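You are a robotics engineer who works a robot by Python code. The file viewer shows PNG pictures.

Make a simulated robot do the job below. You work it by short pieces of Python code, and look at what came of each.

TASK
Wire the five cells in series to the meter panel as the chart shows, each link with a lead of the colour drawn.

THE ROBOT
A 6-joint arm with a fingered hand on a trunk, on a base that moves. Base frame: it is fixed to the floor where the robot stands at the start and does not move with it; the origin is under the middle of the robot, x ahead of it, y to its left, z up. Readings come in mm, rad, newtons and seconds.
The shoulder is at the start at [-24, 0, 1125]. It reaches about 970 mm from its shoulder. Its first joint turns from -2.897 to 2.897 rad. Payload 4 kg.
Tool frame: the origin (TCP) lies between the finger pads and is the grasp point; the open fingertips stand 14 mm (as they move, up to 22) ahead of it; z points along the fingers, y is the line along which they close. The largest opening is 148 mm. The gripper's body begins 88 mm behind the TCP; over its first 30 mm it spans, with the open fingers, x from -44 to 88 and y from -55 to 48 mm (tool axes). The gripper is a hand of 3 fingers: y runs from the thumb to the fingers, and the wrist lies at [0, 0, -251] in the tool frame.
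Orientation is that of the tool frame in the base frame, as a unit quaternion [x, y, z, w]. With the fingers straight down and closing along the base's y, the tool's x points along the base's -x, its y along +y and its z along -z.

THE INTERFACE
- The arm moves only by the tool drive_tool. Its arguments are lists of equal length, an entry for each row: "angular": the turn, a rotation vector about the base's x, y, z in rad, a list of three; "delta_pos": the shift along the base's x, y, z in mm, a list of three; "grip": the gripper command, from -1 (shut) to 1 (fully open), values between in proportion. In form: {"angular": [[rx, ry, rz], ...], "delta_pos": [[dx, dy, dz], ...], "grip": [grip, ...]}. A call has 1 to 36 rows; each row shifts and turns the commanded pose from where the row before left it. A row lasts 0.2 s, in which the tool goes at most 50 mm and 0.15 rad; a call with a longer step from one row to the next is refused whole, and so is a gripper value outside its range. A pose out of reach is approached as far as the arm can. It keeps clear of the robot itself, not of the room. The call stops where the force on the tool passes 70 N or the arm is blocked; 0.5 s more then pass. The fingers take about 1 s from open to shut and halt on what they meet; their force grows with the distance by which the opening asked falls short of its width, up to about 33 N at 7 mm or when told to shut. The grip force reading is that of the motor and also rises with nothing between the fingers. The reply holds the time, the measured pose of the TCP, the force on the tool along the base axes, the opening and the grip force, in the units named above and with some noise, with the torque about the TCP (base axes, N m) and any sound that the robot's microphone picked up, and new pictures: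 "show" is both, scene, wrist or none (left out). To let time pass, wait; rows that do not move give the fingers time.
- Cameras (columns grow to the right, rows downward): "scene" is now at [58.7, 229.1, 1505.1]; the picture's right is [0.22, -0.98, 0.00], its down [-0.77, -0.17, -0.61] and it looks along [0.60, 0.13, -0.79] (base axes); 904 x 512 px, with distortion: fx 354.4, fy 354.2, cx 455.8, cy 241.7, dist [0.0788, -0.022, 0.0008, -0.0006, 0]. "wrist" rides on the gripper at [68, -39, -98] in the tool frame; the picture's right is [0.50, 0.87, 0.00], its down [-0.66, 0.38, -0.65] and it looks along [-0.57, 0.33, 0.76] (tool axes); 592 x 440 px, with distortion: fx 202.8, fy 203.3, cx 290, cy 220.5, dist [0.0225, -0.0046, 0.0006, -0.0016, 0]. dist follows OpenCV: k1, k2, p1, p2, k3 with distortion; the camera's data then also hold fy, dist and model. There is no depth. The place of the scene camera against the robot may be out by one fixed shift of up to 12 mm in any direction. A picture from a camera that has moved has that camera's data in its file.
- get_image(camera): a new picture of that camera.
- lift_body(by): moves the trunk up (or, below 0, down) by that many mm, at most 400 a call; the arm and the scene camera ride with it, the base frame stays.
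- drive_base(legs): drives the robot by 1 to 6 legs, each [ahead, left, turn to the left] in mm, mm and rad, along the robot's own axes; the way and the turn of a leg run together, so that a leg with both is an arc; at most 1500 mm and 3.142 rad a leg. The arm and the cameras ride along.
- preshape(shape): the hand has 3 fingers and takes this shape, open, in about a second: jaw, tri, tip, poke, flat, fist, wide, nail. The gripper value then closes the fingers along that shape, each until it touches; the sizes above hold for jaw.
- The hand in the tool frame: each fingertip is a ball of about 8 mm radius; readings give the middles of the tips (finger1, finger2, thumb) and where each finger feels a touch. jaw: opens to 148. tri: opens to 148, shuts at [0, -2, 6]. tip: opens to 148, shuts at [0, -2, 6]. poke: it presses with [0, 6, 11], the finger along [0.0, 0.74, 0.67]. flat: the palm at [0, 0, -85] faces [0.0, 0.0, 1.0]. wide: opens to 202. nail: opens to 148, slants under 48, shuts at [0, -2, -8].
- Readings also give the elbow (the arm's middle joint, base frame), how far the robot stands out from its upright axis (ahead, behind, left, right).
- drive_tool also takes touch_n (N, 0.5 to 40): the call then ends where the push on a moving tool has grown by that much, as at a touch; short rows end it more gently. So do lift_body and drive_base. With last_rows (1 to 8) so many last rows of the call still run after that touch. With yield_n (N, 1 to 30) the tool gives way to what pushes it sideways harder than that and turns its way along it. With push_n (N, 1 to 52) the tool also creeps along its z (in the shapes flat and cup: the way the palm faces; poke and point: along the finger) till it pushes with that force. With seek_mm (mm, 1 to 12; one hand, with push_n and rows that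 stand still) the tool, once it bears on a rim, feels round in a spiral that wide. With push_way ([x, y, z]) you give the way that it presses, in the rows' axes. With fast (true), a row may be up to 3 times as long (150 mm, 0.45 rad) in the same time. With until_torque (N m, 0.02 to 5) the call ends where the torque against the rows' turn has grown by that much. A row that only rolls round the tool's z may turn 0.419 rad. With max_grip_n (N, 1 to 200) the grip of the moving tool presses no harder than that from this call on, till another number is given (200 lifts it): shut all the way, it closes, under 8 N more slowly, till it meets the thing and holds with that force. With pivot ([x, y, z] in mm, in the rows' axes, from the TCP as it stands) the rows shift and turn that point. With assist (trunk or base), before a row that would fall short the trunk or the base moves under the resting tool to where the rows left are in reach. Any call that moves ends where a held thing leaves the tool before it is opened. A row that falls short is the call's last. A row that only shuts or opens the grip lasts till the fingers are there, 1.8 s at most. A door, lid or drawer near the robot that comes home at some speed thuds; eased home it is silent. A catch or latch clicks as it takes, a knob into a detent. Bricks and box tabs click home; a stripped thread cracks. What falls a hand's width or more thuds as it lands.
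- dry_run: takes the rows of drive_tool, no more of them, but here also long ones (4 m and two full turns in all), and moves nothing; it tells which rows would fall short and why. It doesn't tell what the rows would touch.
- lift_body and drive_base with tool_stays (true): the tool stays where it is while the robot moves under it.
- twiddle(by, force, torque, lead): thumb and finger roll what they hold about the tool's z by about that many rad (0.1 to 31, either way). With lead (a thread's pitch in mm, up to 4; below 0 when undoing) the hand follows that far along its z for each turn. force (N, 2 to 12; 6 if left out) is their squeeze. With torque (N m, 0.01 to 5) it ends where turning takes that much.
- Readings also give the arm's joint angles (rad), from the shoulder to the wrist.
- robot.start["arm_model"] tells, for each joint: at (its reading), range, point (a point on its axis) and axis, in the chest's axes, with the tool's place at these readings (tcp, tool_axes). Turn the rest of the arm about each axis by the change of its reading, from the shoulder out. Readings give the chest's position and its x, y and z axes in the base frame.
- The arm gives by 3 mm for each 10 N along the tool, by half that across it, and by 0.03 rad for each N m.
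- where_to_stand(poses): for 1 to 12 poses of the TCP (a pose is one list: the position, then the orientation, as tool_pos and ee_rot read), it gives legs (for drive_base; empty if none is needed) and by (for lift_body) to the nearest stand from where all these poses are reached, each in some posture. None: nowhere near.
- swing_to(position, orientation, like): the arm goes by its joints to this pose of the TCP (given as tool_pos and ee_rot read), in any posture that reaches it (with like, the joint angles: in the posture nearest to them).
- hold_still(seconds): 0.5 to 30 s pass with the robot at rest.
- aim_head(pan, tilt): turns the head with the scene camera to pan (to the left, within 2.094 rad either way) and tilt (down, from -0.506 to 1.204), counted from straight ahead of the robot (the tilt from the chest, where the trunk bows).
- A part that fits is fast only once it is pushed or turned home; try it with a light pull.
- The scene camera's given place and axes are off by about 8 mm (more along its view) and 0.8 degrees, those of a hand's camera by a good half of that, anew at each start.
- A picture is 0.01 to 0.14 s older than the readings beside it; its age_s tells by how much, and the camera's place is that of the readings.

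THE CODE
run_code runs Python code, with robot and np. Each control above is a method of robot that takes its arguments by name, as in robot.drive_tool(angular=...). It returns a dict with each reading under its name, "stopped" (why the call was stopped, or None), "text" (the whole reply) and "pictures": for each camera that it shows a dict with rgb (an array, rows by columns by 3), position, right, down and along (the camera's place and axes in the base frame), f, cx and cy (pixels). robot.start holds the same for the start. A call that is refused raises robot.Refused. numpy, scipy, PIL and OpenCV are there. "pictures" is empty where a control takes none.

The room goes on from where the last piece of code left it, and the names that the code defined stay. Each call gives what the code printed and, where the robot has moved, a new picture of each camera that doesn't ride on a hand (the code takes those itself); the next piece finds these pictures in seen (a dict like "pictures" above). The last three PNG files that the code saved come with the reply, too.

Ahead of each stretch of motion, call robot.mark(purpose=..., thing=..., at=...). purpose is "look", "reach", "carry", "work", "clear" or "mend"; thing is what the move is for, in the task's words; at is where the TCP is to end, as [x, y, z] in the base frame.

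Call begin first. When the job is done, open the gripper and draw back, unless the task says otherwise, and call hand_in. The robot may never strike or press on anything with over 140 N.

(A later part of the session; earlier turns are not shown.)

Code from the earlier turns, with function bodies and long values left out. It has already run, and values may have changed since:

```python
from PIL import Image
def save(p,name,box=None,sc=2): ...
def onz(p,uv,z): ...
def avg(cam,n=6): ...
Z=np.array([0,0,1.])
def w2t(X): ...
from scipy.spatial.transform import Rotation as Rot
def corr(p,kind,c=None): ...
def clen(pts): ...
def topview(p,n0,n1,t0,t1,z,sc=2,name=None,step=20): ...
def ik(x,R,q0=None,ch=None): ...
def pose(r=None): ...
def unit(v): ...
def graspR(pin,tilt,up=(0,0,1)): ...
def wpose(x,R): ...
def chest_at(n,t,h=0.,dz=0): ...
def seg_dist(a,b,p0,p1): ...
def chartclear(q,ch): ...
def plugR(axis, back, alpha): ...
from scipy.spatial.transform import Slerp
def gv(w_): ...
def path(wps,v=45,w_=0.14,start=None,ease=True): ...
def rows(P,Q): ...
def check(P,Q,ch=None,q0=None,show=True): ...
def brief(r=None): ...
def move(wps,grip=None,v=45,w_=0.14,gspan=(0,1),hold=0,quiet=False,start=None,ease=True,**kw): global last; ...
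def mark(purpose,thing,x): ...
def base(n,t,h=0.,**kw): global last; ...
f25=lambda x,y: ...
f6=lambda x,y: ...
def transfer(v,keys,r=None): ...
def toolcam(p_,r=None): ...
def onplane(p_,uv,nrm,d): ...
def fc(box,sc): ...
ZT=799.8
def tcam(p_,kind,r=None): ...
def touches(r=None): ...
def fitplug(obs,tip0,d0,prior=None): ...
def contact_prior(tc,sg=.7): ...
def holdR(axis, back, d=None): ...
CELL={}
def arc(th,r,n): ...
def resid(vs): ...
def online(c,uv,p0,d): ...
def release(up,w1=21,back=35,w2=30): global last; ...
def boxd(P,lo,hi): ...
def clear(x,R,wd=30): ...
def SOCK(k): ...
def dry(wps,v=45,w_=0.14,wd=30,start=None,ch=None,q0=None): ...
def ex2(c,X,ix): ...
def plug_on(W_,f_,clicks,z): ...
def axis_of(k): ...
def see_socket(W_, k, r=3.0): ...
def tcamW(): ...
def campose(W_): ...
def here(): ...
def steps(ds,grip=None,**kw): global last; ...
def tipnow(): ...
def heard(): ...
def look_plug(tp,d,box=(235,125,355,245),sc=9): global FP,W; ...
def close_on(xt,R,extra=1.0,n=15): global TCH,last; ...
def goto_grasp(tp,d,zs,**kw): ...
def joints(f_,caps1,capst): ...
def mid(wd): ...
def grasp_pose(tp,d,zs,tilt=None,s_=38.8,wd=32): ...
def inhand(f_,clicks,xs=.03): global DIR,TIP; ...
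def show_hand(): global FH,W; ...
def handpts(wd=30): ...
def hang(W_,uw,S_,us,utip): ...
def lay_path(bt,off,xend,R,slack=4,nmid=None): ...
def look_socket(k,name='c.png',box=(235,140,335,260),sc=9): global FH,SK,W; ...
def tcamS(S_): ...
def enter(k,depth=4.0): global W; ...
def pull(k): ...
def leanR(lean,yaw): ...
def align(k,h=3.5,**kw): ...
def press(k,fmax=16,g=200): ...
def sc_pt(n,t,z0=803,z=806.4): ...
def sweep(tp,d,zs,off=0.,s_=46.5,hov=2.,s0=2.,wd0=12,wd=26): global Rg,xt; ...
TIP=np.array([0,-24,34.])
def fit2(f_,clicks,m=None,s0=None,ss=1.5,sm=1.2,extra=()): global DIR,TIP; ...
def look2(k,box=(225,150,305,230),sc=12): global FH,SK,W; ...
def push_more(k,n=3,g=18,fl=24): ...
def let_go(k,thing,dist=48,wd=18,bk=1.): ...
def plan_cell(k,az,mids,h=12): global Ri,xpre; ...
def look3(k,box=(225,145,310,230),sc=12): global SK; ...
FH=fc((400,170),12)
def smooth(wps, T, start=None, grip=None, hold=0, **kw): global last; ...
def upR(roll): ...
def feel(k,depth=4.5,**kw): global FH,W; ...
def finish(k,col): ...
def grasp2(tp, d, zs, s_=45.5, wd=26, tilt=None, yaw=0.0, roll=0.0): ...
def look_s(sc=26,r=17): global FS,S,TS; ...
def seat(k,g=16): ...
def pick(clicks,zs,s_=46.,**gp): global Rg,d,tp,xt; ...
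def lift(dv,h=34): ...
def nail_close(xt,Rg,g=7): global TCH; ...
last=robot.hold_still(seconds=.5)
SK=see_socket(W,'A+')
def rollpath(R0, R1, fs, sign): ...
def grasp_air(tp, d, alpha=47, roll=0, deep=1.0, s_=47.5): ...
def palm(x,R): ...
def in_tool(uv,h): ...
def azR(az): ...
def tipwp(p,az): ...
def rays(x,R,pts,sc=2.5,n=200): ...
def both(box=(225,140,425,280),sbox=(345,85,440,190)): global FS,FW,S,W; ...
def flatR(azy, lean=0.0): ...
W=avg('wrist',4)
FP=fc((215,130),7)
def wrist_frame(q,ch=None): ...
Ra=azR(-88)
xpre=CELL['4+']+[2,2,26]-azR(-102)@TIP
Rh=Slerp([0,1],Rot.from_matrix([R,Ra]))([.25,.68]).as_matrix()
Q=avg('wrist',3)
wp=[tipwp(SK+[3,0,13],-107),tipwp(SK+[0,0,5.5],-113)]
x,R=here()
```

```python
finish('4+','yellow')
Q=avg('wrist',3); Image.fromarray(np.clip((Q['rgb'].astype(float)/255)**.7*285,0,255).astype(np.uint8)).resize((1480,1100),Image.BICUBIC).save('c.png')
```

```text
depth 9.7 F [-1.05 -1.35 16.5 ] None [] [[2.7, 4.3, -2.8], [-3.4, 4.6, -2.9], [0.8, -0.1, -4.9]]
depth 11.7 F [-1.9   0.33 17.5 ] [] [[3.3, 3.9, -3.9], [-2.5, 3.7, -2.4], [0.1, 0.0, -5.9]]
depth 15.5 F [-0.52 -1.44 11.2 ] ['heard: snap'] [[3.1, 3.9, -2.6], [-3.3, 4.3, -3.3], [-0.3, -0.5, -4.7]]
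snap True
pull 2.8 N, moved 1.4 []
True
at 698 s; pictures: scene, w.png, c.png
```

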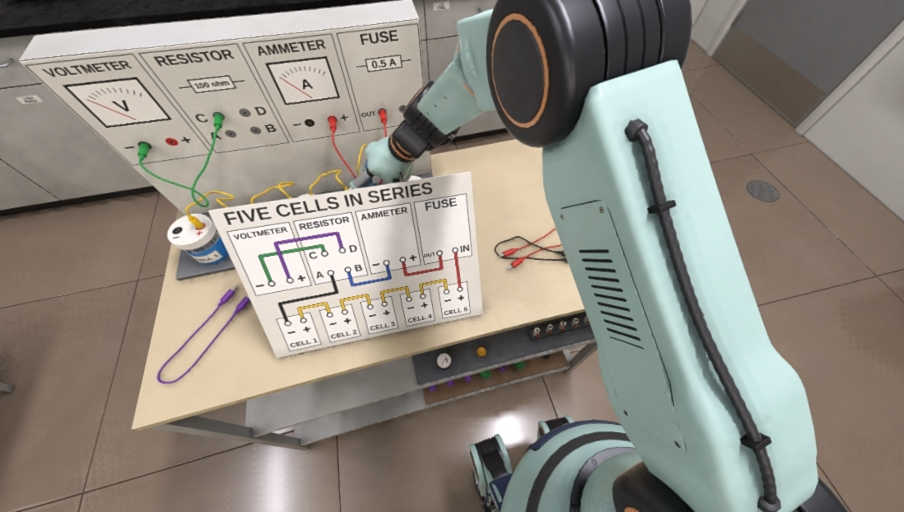

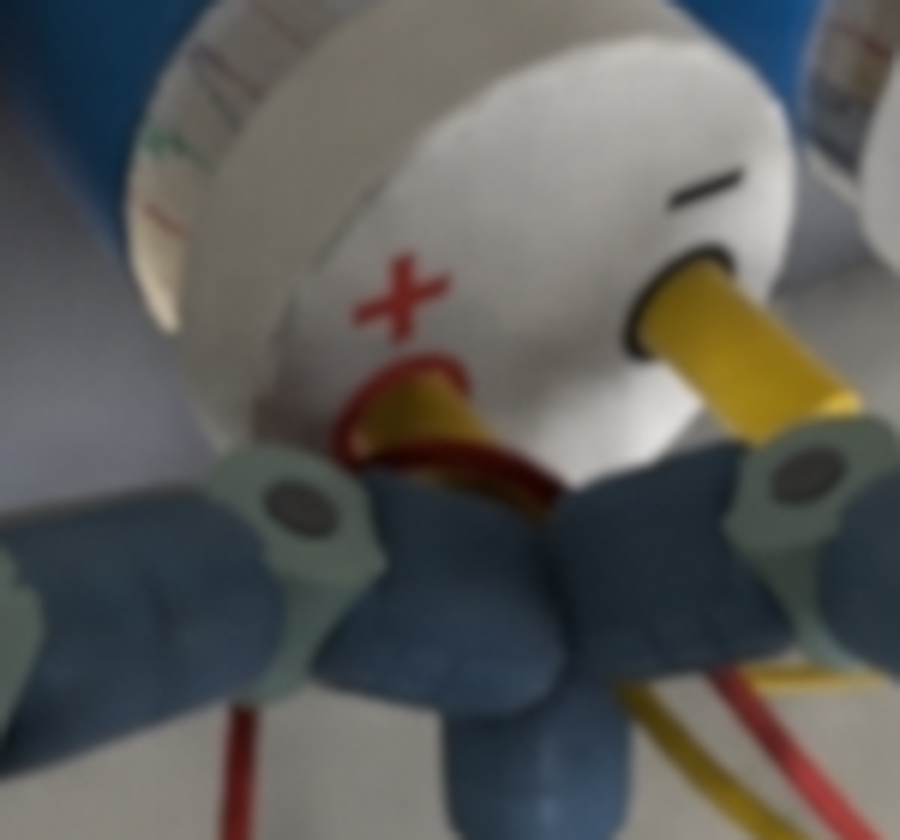

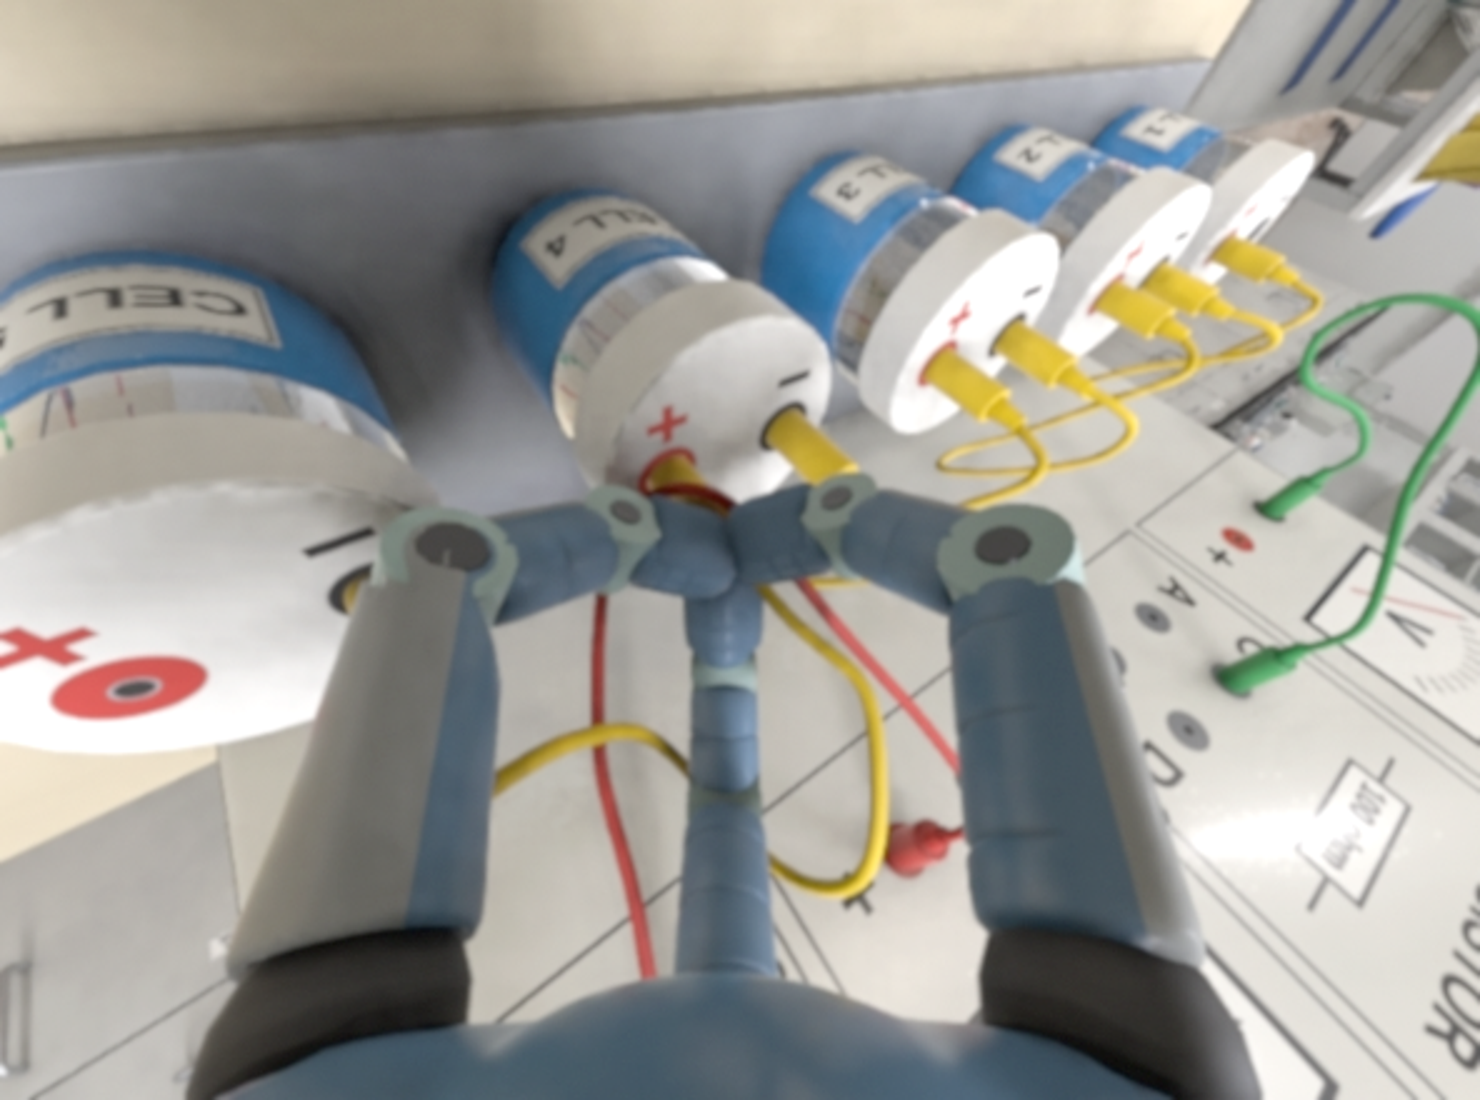

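```python
x,R=pose(); Ra=azR(-101)
w0=[(x+[3,-5,17],R),(x+[10,-15,46],Ra)]
mark('clear','yellow lead',x+[11,-36,84])
steps([0*Z]*2,grip=[gv(15),gv(27)])
move(w0,v=6,w_=.04,ease=False,touch_n=2.5)
Q=avg('wrist',3); Image.fromarray(np.clip((Q['rgb'].astype(float)/255)**.7*285,0,255).astype(np.uint8)).resize((1480,1100),Image.BICUBIC).save('c.png')
```

```text
t=702.1 x [784.22 145.73 975.  ] z [0.12, 0.603, -0.789] y [0.255, 0.749, 0.612] F [-0.63  0.5  -0.5 ] w 27.4 gf 0.2 tips [[18.9, 11.1, -8.5], [-19.3, 11.2, -8.1], [0.2, -21.0, -8.4]] stop None
  | joints allow a turn about the tool's z of: [4.538, -1.222]
  | stops so far: 1
at 702 s; pictures: scene, c.png
```

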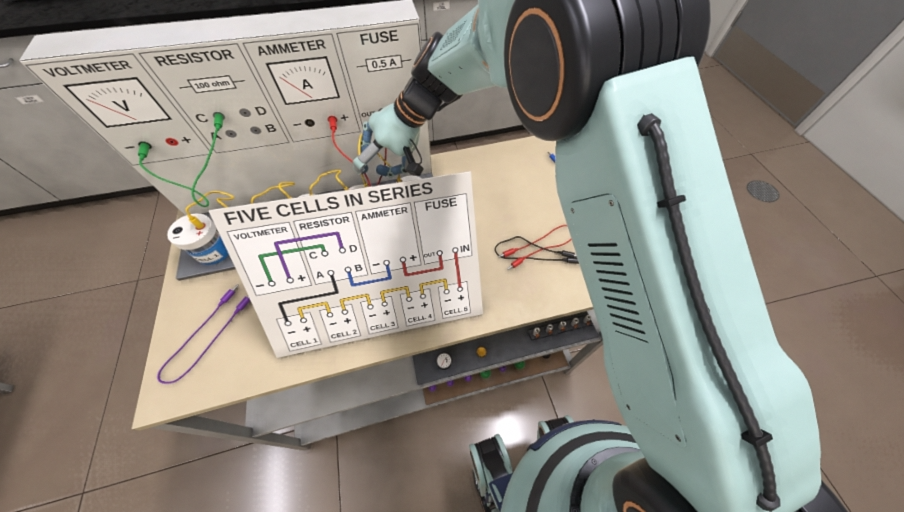

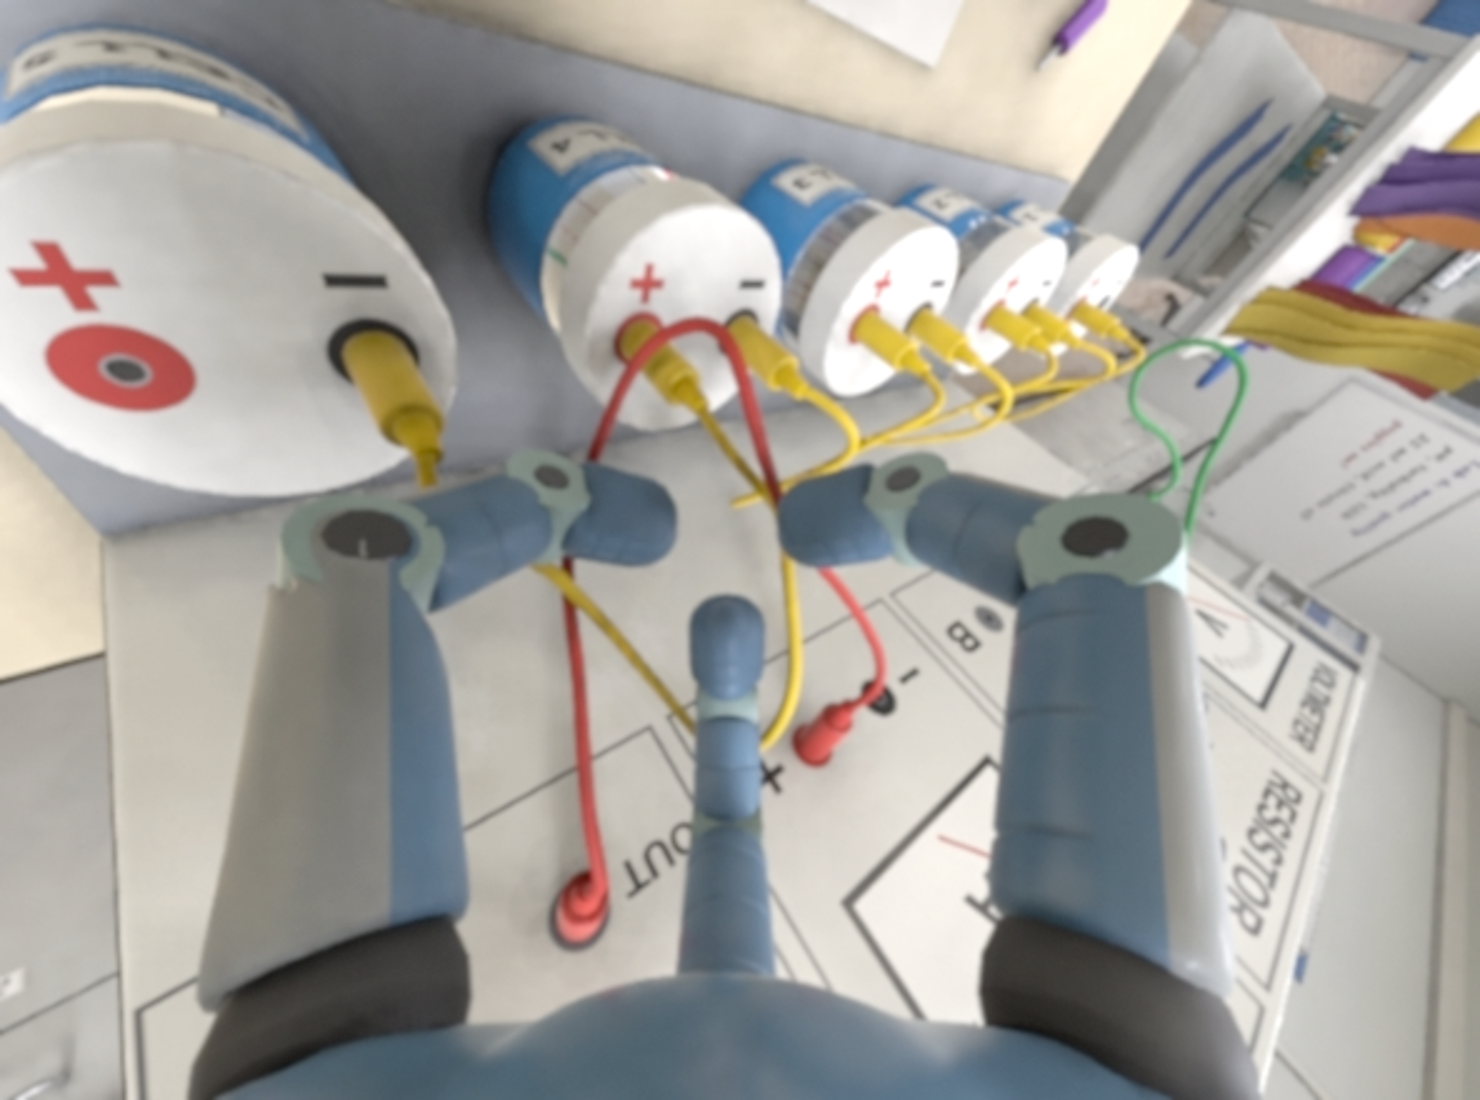

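```python
x,R=pose(); move([(x+[1,-18,42],R)],v=6,ease=False,touch_n=2.5)
Q=avg('wrist',3); Image.fromarray(np.clip((Q['rgb'].astype(float)/255)**.7*285,0,255).astype(np.uint8)).resize((1480,1100),Image.BICUBIC).save('c.png')
```

```text
t=704.3 x [ 787.71  126.78 1015.4 ] z [0.118, 0.604, -0.788] y [0.256, 0.748, 0.612] F [ 0.36  0.6  -0.4 ] w 28.2 gf 0.0 tips [[18.9, 11.1, -8.5], [-19.3, 11.2, -8.1], [0.1, -21.2, -8.7]] stop None
  | joints allow a turn about the tool's z of: [4.538, -1.396]
  | stops so far: 1
at 704 s; pictures: scene, c.png
```

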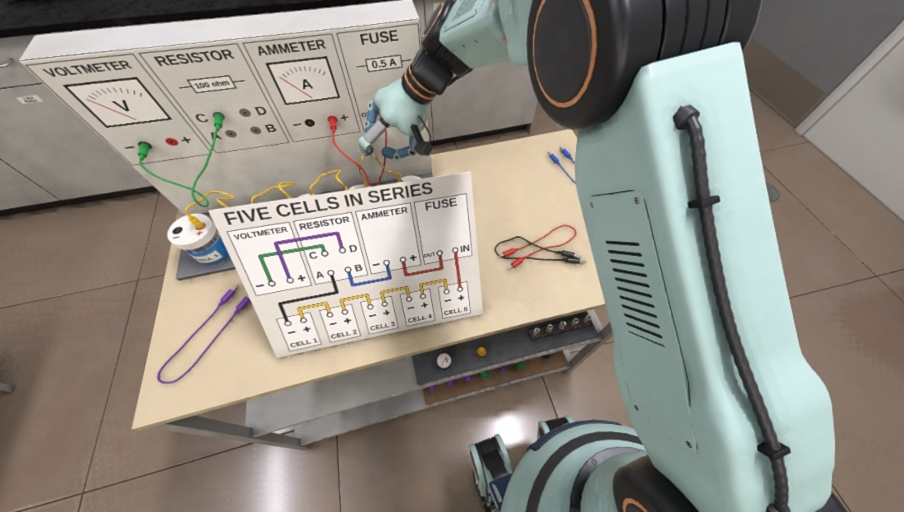

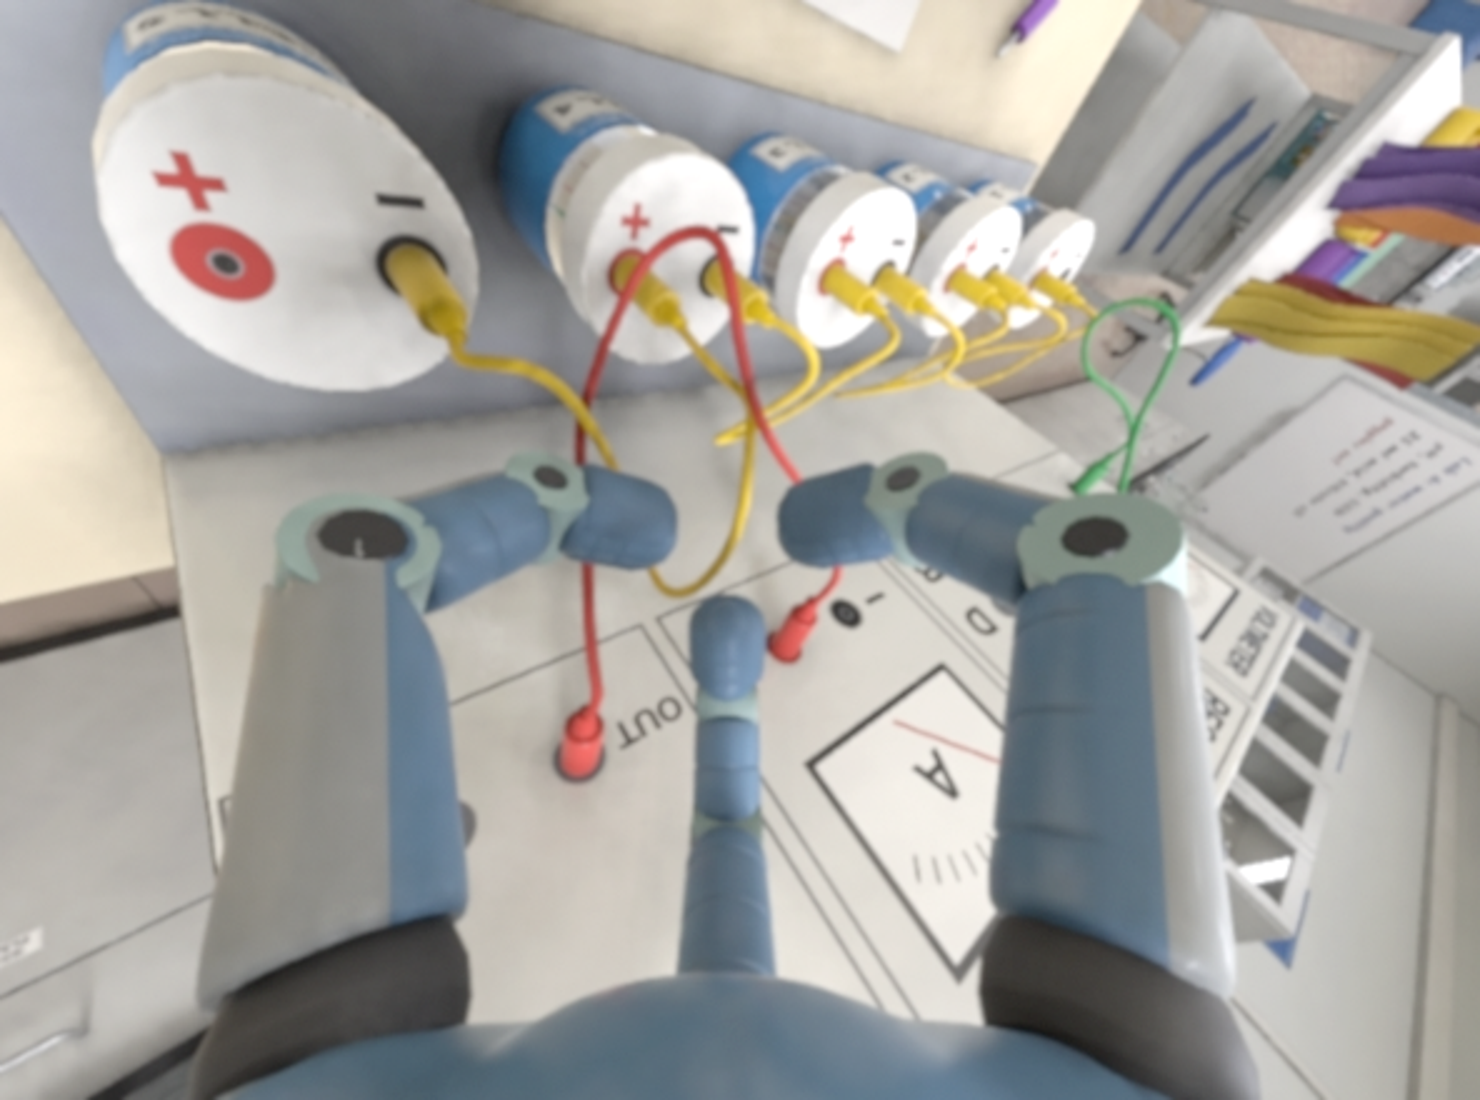

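```python
tp=np.array([607,-88,ZT+6.4]); d=unit([-.17,.985,0]); zs=ZT+.3
xt,Rg=grasp_pose(tp,d,zs,s_=46,wd=18); x,R=pose()
Rh=rollpath(R,Rg,[.06,.4,.8],+1)
wp=[((780,20,1028),Rh[0]),((725,-130,990),Rh[1]),((640,-165,900),Rh[2]),(xt+[2,-8,38],Rg),(xt+[0,0,14],Rg)]
o=dry(wp,v=36,wd=18)
if o[:,2].min()>60 and o[:,0].max()<1:
    mark('reach','red lead for cell 5 + and fuse IN',xt)
    move(wp,grip=gv(18),v=36,hold=2)
    look_plug(tp,d,(225,125,365,265),8)
    Image.fromarray(W['rgb']).resize((1480,1100),Image.BICUBIC).save('w.png')
```

```text
roll 156 tilt 14
rows 24 ikerr 0.0 maxdq 0.13 chart fore/hand 180 115 q min [-0.11, 0.62, 1.36, 0.62, 0.85, -1.62] max [0.4, 0.78, 1.79, 0.79, 1.2, 0.53] end [0.31, 0.78, 1.79, 0.69, 0.85, 0.51]
{'panel': (43, 7, 0), 'chart': (13, 15, 0), 'table': (15, 0, 24), 'lids': (96, 11, 0), 'plugs': (29, 6, 1)}
every row is in reach
t=709.6 x [ 612.9  -121.12  821.2 ] z [-0.093, 0.491, -0.866] y [0.149, -0.853, -0.5] F [-0.41 -0.1  -0.1 ] w 18.5 gf 0.0 tips [[14.9, 9.0, -9.1], [-15.3, 9.5, -7.9], [0.4, -17.2, -8.1]] stop None
  | mean force: [-0.17, -0.09, 0.01]
  | joints allow a turn about the tool's z of: [2.443, -3.491]
  | stops so far: 1
pred {'tip': [301.0, 409.0], 'front': [437.0, 526.0], 'back': [675.0, 733.0], 'rel': [768.0, 813.0]}
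at 710 s; pictures: scene, c.png, w.png
```

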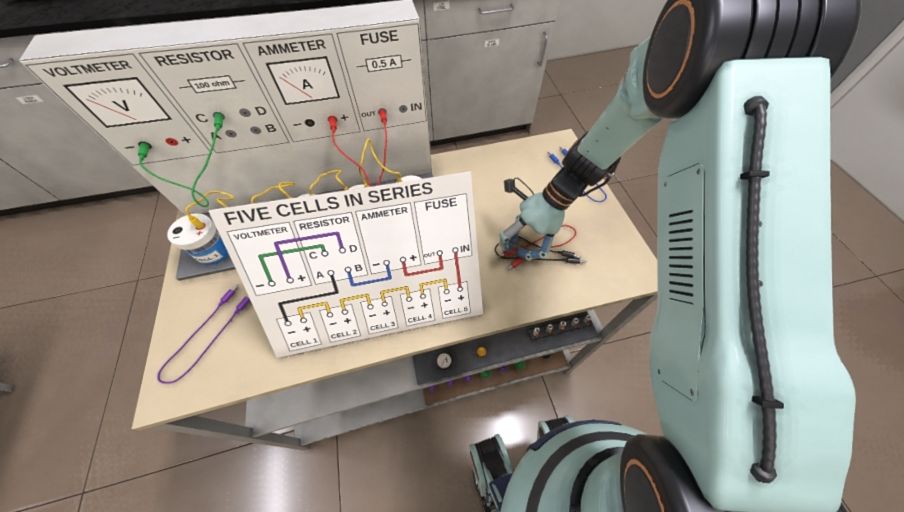

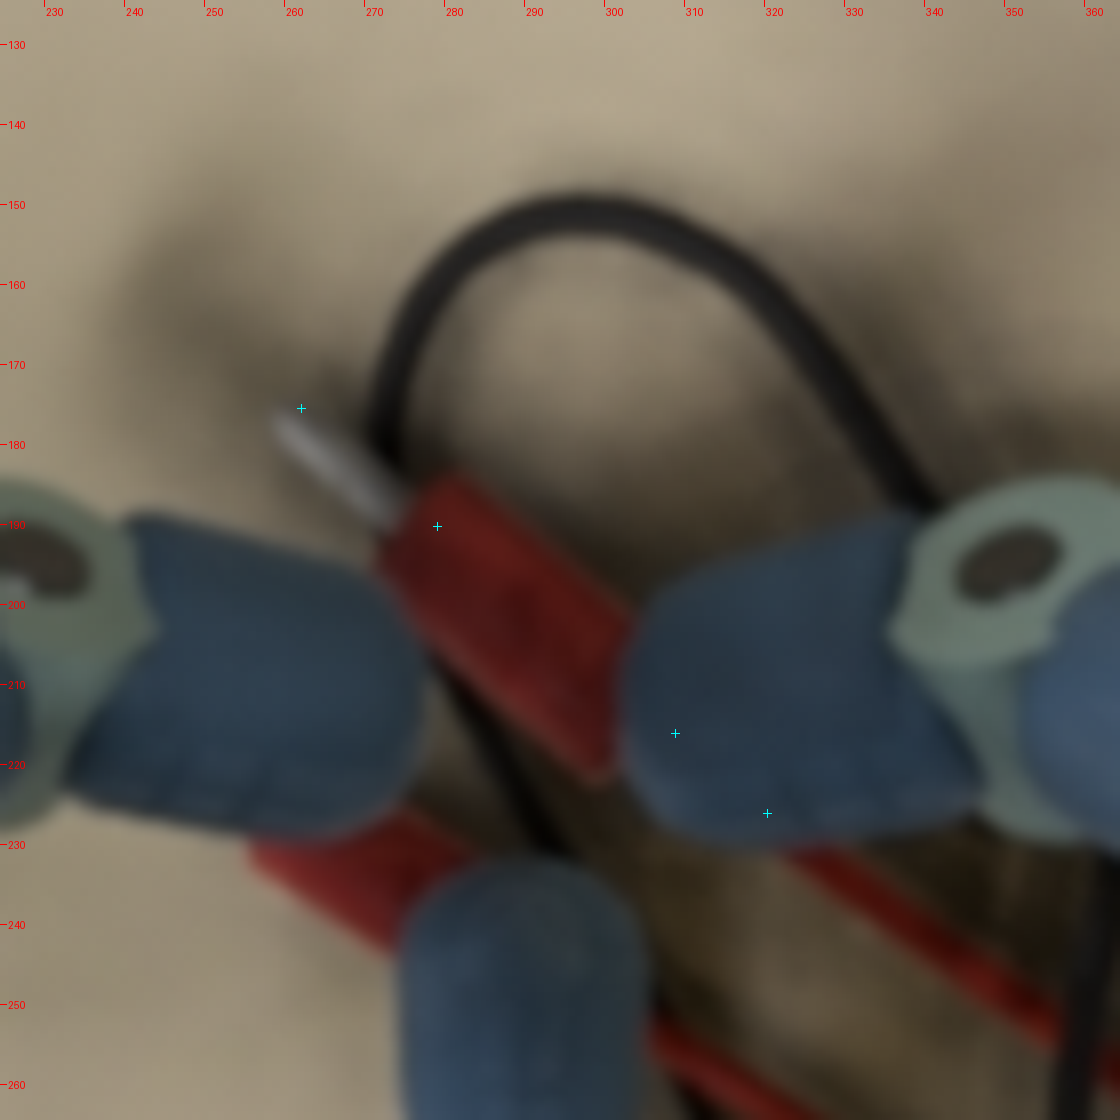

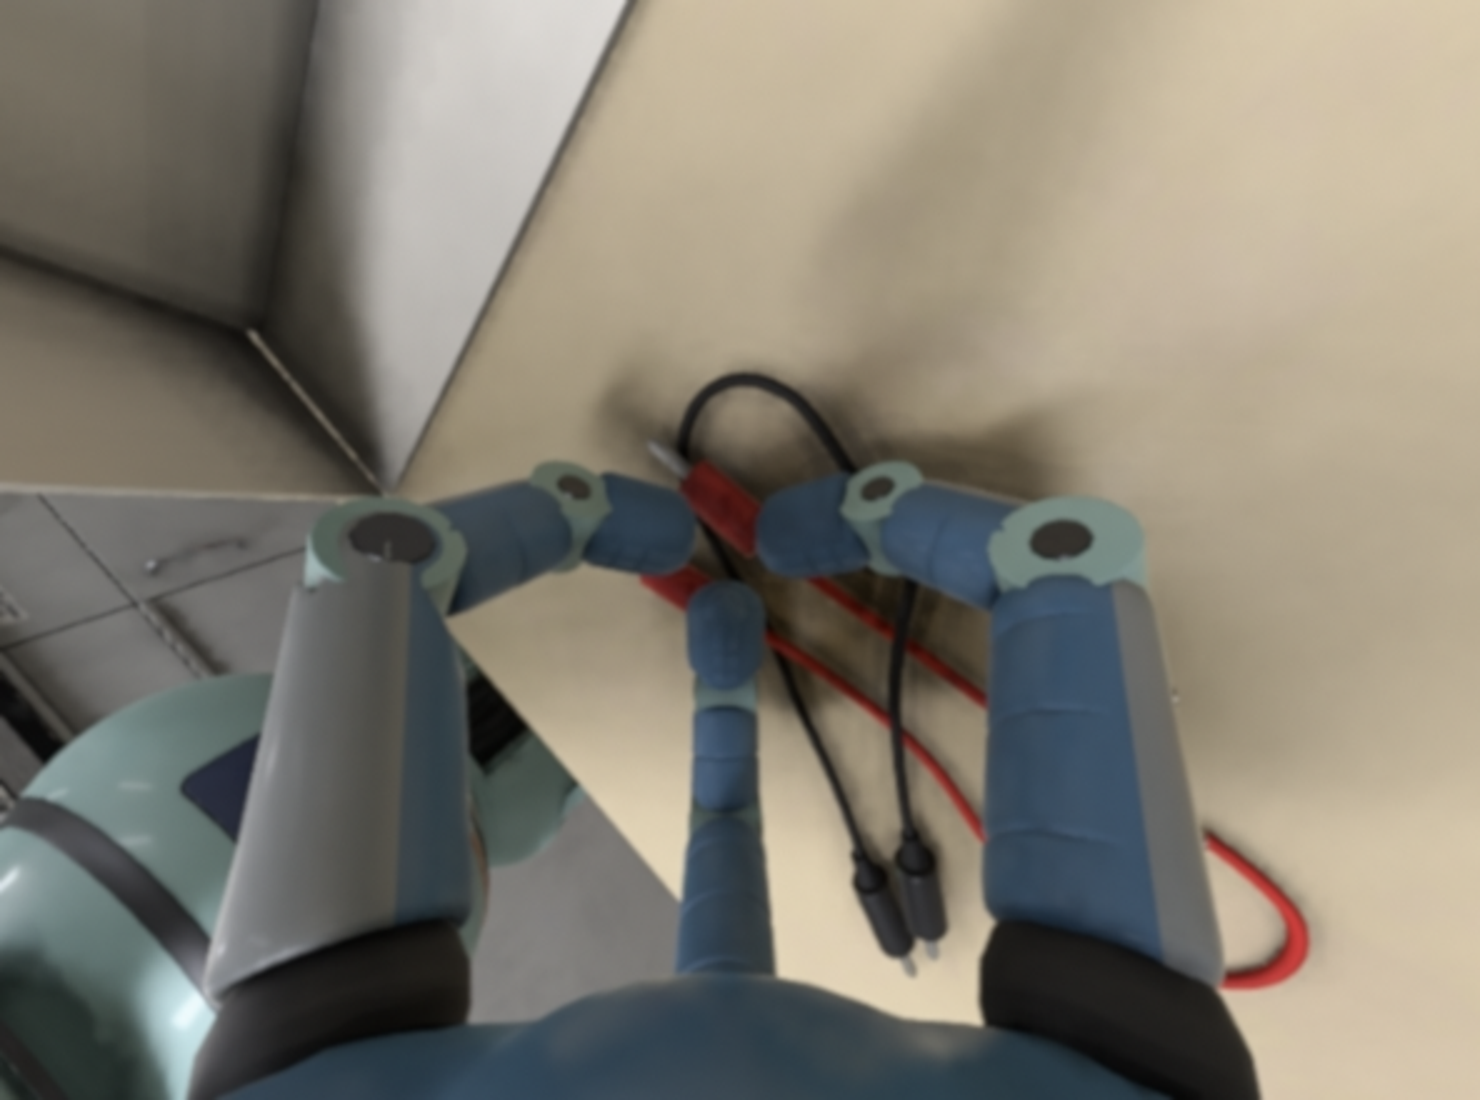

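```python
tp,d=plug_on(W,FP,{'tip':(275,418),'front':(412,517),'back':(640,735)},zs)
c=corr(W,'w'); pp=np.array([-d[1],d[0],0])
for nm,uv,z_ in (('black',(540,845),1.7),('black',(690,1095),1.7),('Rb cord',(655,1035),5),('Rb cord',(800,1110),4),('Rb edge',(470,855),10),('Rb edge2',(395,950),3),('Ra cord',(810,858),5.5),('Ra cord',(1050,1030),3),('black up',(1080,1020),6),('black up',(935,500),2)):
    p=w2t(onz(c,FP(*uv),ZT+z_)); print(nm,'s %.0f lat %.0f'%((tp-p)@d,(p-tp)@pp))
for wd_ in (12,16):
    xt,R2=grasp2(tp,d,zs,s_=46,wd=wd_); P=xt+handpts(wd_)[[0,1,5,6],:3]@R2.T; print(wd_,[('s %.0f lat %.0f z %.0f'%((tp-p)@d,(p-tp)@pp,p[2]-ZT)) for p in P])
```

```text
plug tip [605.07 -86.33 806.5 ] dir [-0.16  0.99  0.  ] scale 0.99
black s 41 lat 19
black s 67 lat 30
Rb cord s 60 lat 24
Rb cord s 74 lat 20
Rb edge s 37 lat 19
Rb edge2 s 36 lat 40
Ra cord s 59 lat -1
Ra cord s 83 lat -2
black up s 83 lat -6
black up s 47 lat -29
12 ['s 46 lat -12 z 9', 's 59 lat -29 z 11', 's 46 lat 12 z 9', 's 59 lat 29 z 11']
16 ['s 46 lat -14 z 9', 's 59 lat -31 z 11', 's 46 lat 14 z 9', 's 59 lat 31 z 11']
at 710 s; pictures: none, as the robot has not moved
```

```python
bm=tp-28.75*d; R2=flatR(189,0); xb=bm+4.3*R2[:,1]; xb[2]=ZT+5.3
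x,R=pose(); Rh=rollpath(R,R2,[.5],+1)
wp=[((x+xb)/2+[0,0,22],Rh[0]),(xb+[0,0,17],R2)]
o=dry(wp,v=14,w_=.14,wd=24)
mark('reach','red lead for cell 5 + and fuse IN',xb)
move(wp,grip=gv(24),v=14,w_=.14,hold=2)
look_plug(tp,d,(235,150,375,270),8)
```

```text
roll 91 tilt 30
rows 14 ikerr 0.0 maxdq 0.25 chart fore/hand 112 98 q min [0.06, 0.6, 1.79, 0.02, 0.39, 0.52] max [0.31, 0.78, 2.01, 0.68, 0.85, 2.9] end [0.06, 0.62, 2.01, 0.02, 0.39, 2.9]
{'panel': (211, 15, 2), 'chart': (49, 7, 14), 'table': (16, 0, 0), 'lids': (152, 12, 8), 'plugs': (199, 12, 7)}
every row is in reach
t=712.9 x [ 603.34 -115.68  821.9 ] z [0.002, -0.003, -1.0] y [-0.988, -0.156, -0.002] F [ 0.2  -0.82  0.3 ] w 23.4 gf 0.0 tips [[16.4, 10.2, -8.6], [-16.4, 10.3, -7.0], [-0.2, -19.6, -8.1]] stop None
  | mean force: [0.0, -0.71, 0.03]
  | joints allow a turn about the tool's z of: [0.0, -5.934]
  | stops so far: 1
pred {'tip': [239.0, 627.0], 'front': [314.0, 513.0], 'back': [465.0, 280.0], 'rel': [532.0, 177.0]}
at 713 s; pictures: scene, c.png
```

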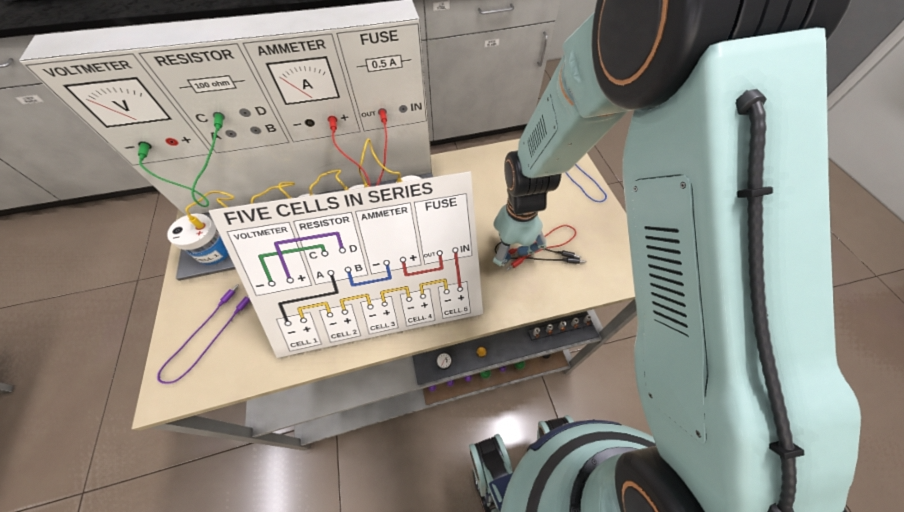

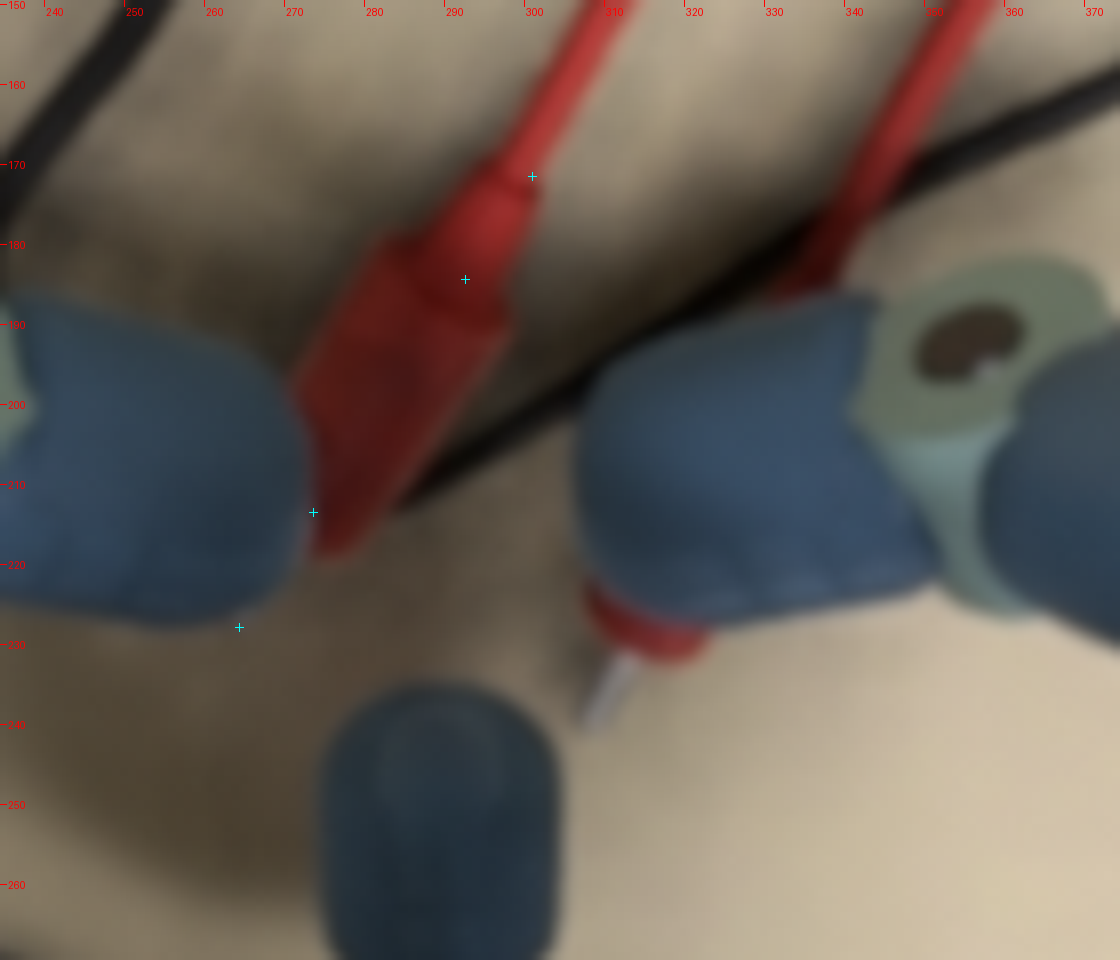

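```python
S=avg('scene',8); W=avg('wrist',5); save(S,'s.png',None,1.6); save(W,'w.png',None,2.2)
topview(corr(S,'s'),440,970,-430,60,803,2.4,'t.png')
brief(); print(last['joint angles'], last['robot x, y, heading'], last.get('head pan'))
print(last['text'])
```

```text
t=712.9 x [ 603.34 -115.68  821.9 ] z [0.002, -0.003, -1.0] y [-0.988, -0.156, -0.002] F [ 0.2  -0.82  0.3 ] w 23.4 gf 0.0 tips [[16.4, 10.2, -8.6], [-16.4, 10.3, -7.0], [-0.2, -19.6, -8.1]] stop None
  | mean force: [0.0, -0.71, 0.03]
  | joints allow a turn about the tool's z of: [0.0, -5.934]
  | stops so far: 1
[0.058, 0.613, 0.0, 2.018, 0.012, 0.382, 2.915] [205.3, 18.5, 0.549] None
time: 712.9
tool_pos: [576.0, 213.6, 821.9]
ee_rot: [0.907, -0.421, 0.002, 0.0]
force: [0.6, -0.6, 0.3]
mean force: [0.0, -0.71, 0.03]
torque: [0.01, 0.01, 0.0]
grip_width: 23.4
gripper_force: 0.0
shape: nail
fingertips: [[16.4, 10.2, -8.6], [-16.4, 10.3, -7.0], [-0.2, -19.6, -8.1]]
joint angles: [0.058, 0.613, 0.0, 2.018, 0.012, 0.382, 2.915]
elbow: [427.3, 138.9, 1377.6]
joints allow a turn about the tool's z of: [0.0, -5.934]
trunk travel left (down, up): [-278.0, 39.0]
robot x, y, heading: [205.3, 18.5, 0.549]
stands out: [494.0, 276.0, 348.0, 260.0]
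chest position: [155.7, -8.1, 1132.8]
chest axes: [[0.8494, 0.5117, -0.1291], [-0.5161, 0.8566, 0.0], [0.1106, 0.0667, 0.9916]]
head pan, tilt: [-0.25, 0.998]
stops so far: 1
at 713 s; pictures: s.png, w.png, t.png
```

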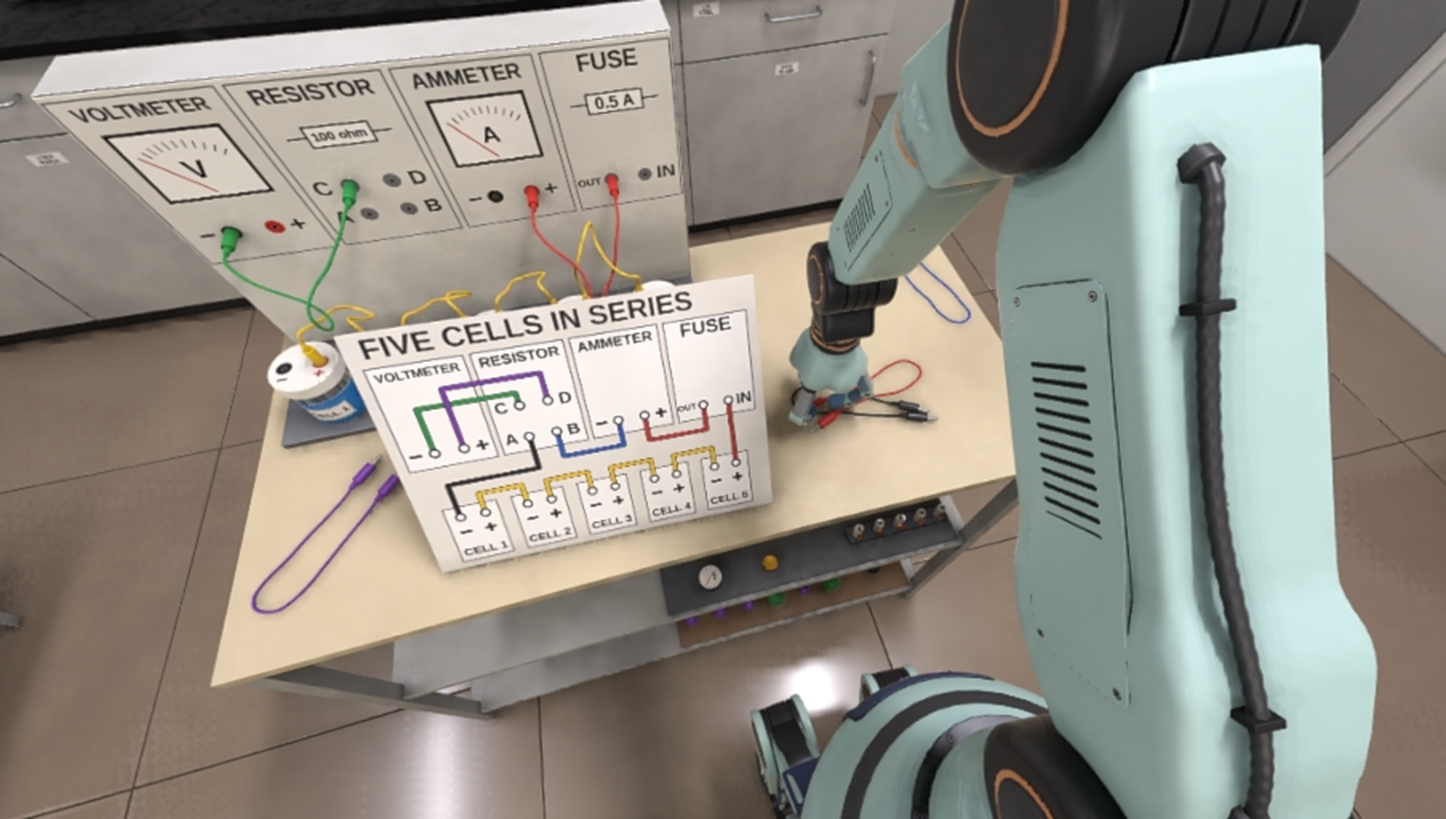

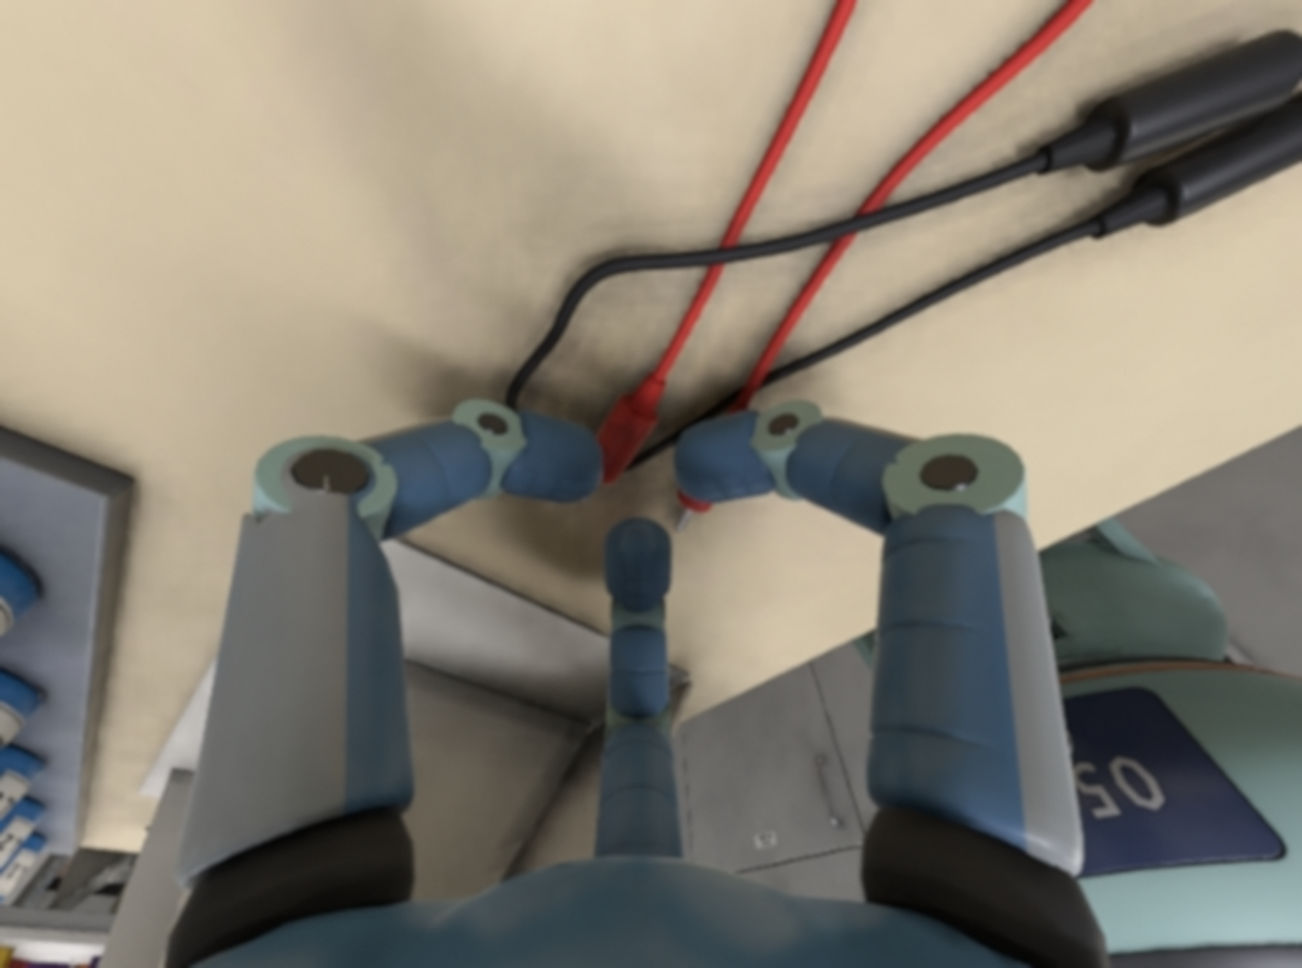

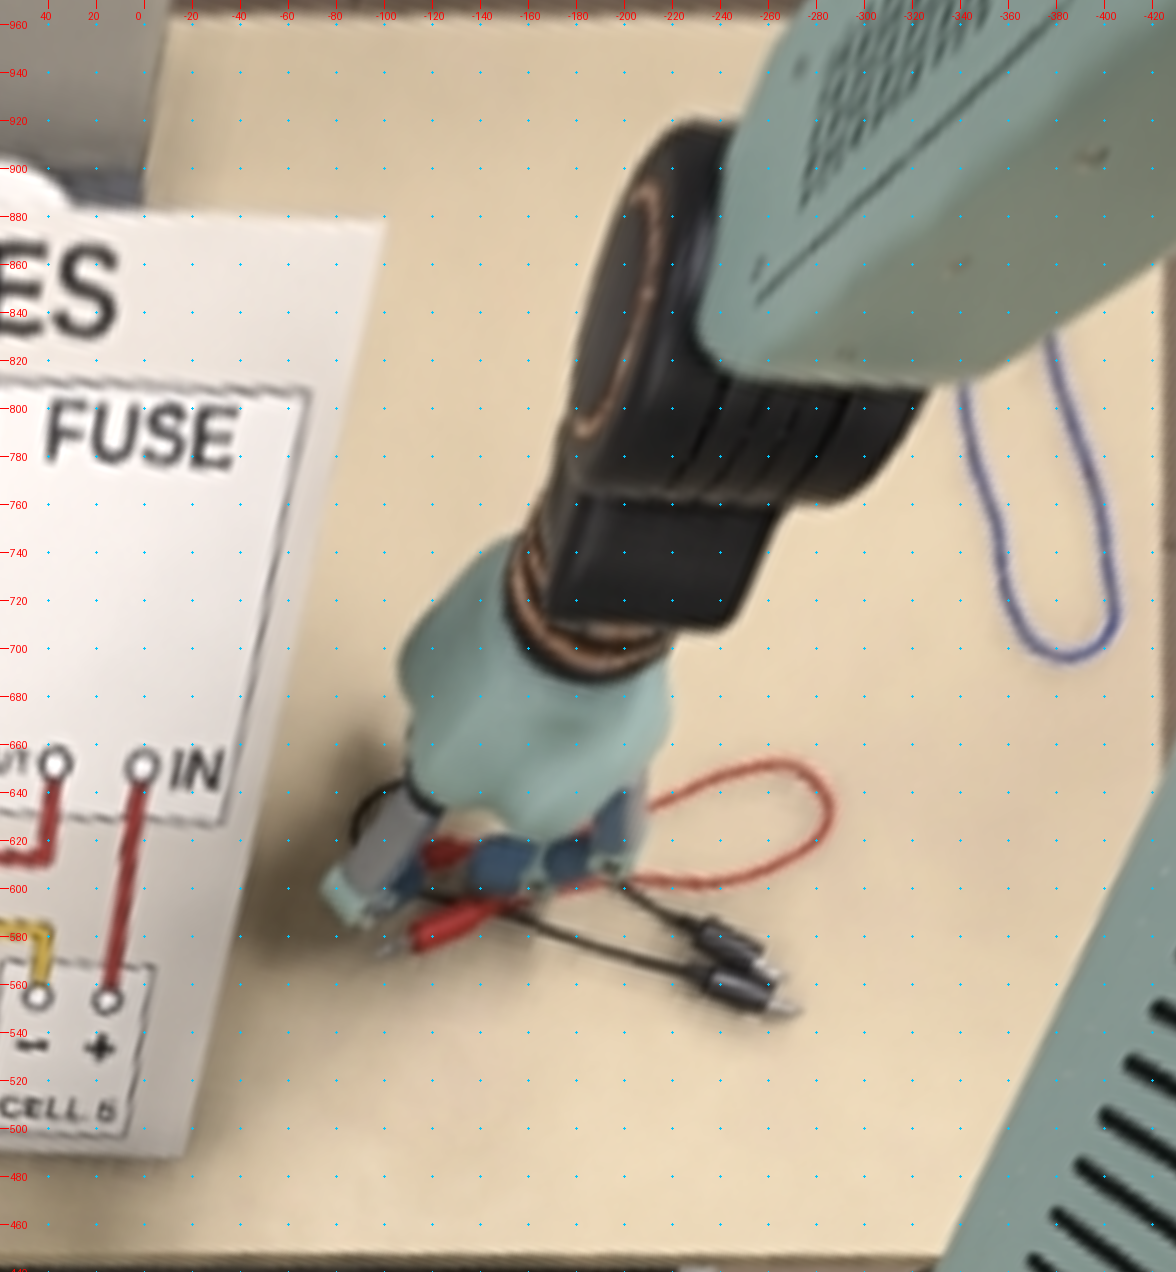

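```python
xb2=xb+[.8,0,0]; mark('reach','red lead',xb2)
x,R=here(); e=xb2-x; print(e)
steps([np.array([e[0],e[1],0])+[0,0,-6],[0,0,-4]]+[[0,0,(e[2]+10)/4]]*4,touch_n=3); print(here()[0]-xb2,w2t(last['force']),touches(),last['stopped'])
steps([0*Z]*3,grip=[gv(17),gv(10),-1.],max_grip_n=4); brief()
W=avg('wrist',4); save(W,'w.png',(180,100,420,300),5)
```

```text
[  1.06   0.67 -16.46]
[-0.66  0.38  0.21] [-0.33 -0.74 -0.2 ] [None, None, None] None
t=716.0 x [ 606.66 -112.9   805.8 ] z [0.002, -0.003, -1.0] y [-0.988, -0.156, -0.002] F [0.7  0.39 1.4 ] w 17.3 gf 3.7 tips [[10.8, 7.7, -10.0], [-11.3, 8.3, -10.0], [0.2, -17.7, -9.6]] stop None
  | mean force: [0.16, -0.21, 0.29]
  | touch: [[9.4, 1.0, -3.5], [-10.0, 1.4, -1.9], [-2.2, -10.7, -1.8]]
  | joints allow a turn about the tool's z of: [0.0, -5.934]
  | stops so far: 1
at 716 s; pictures: scene, w.png
```

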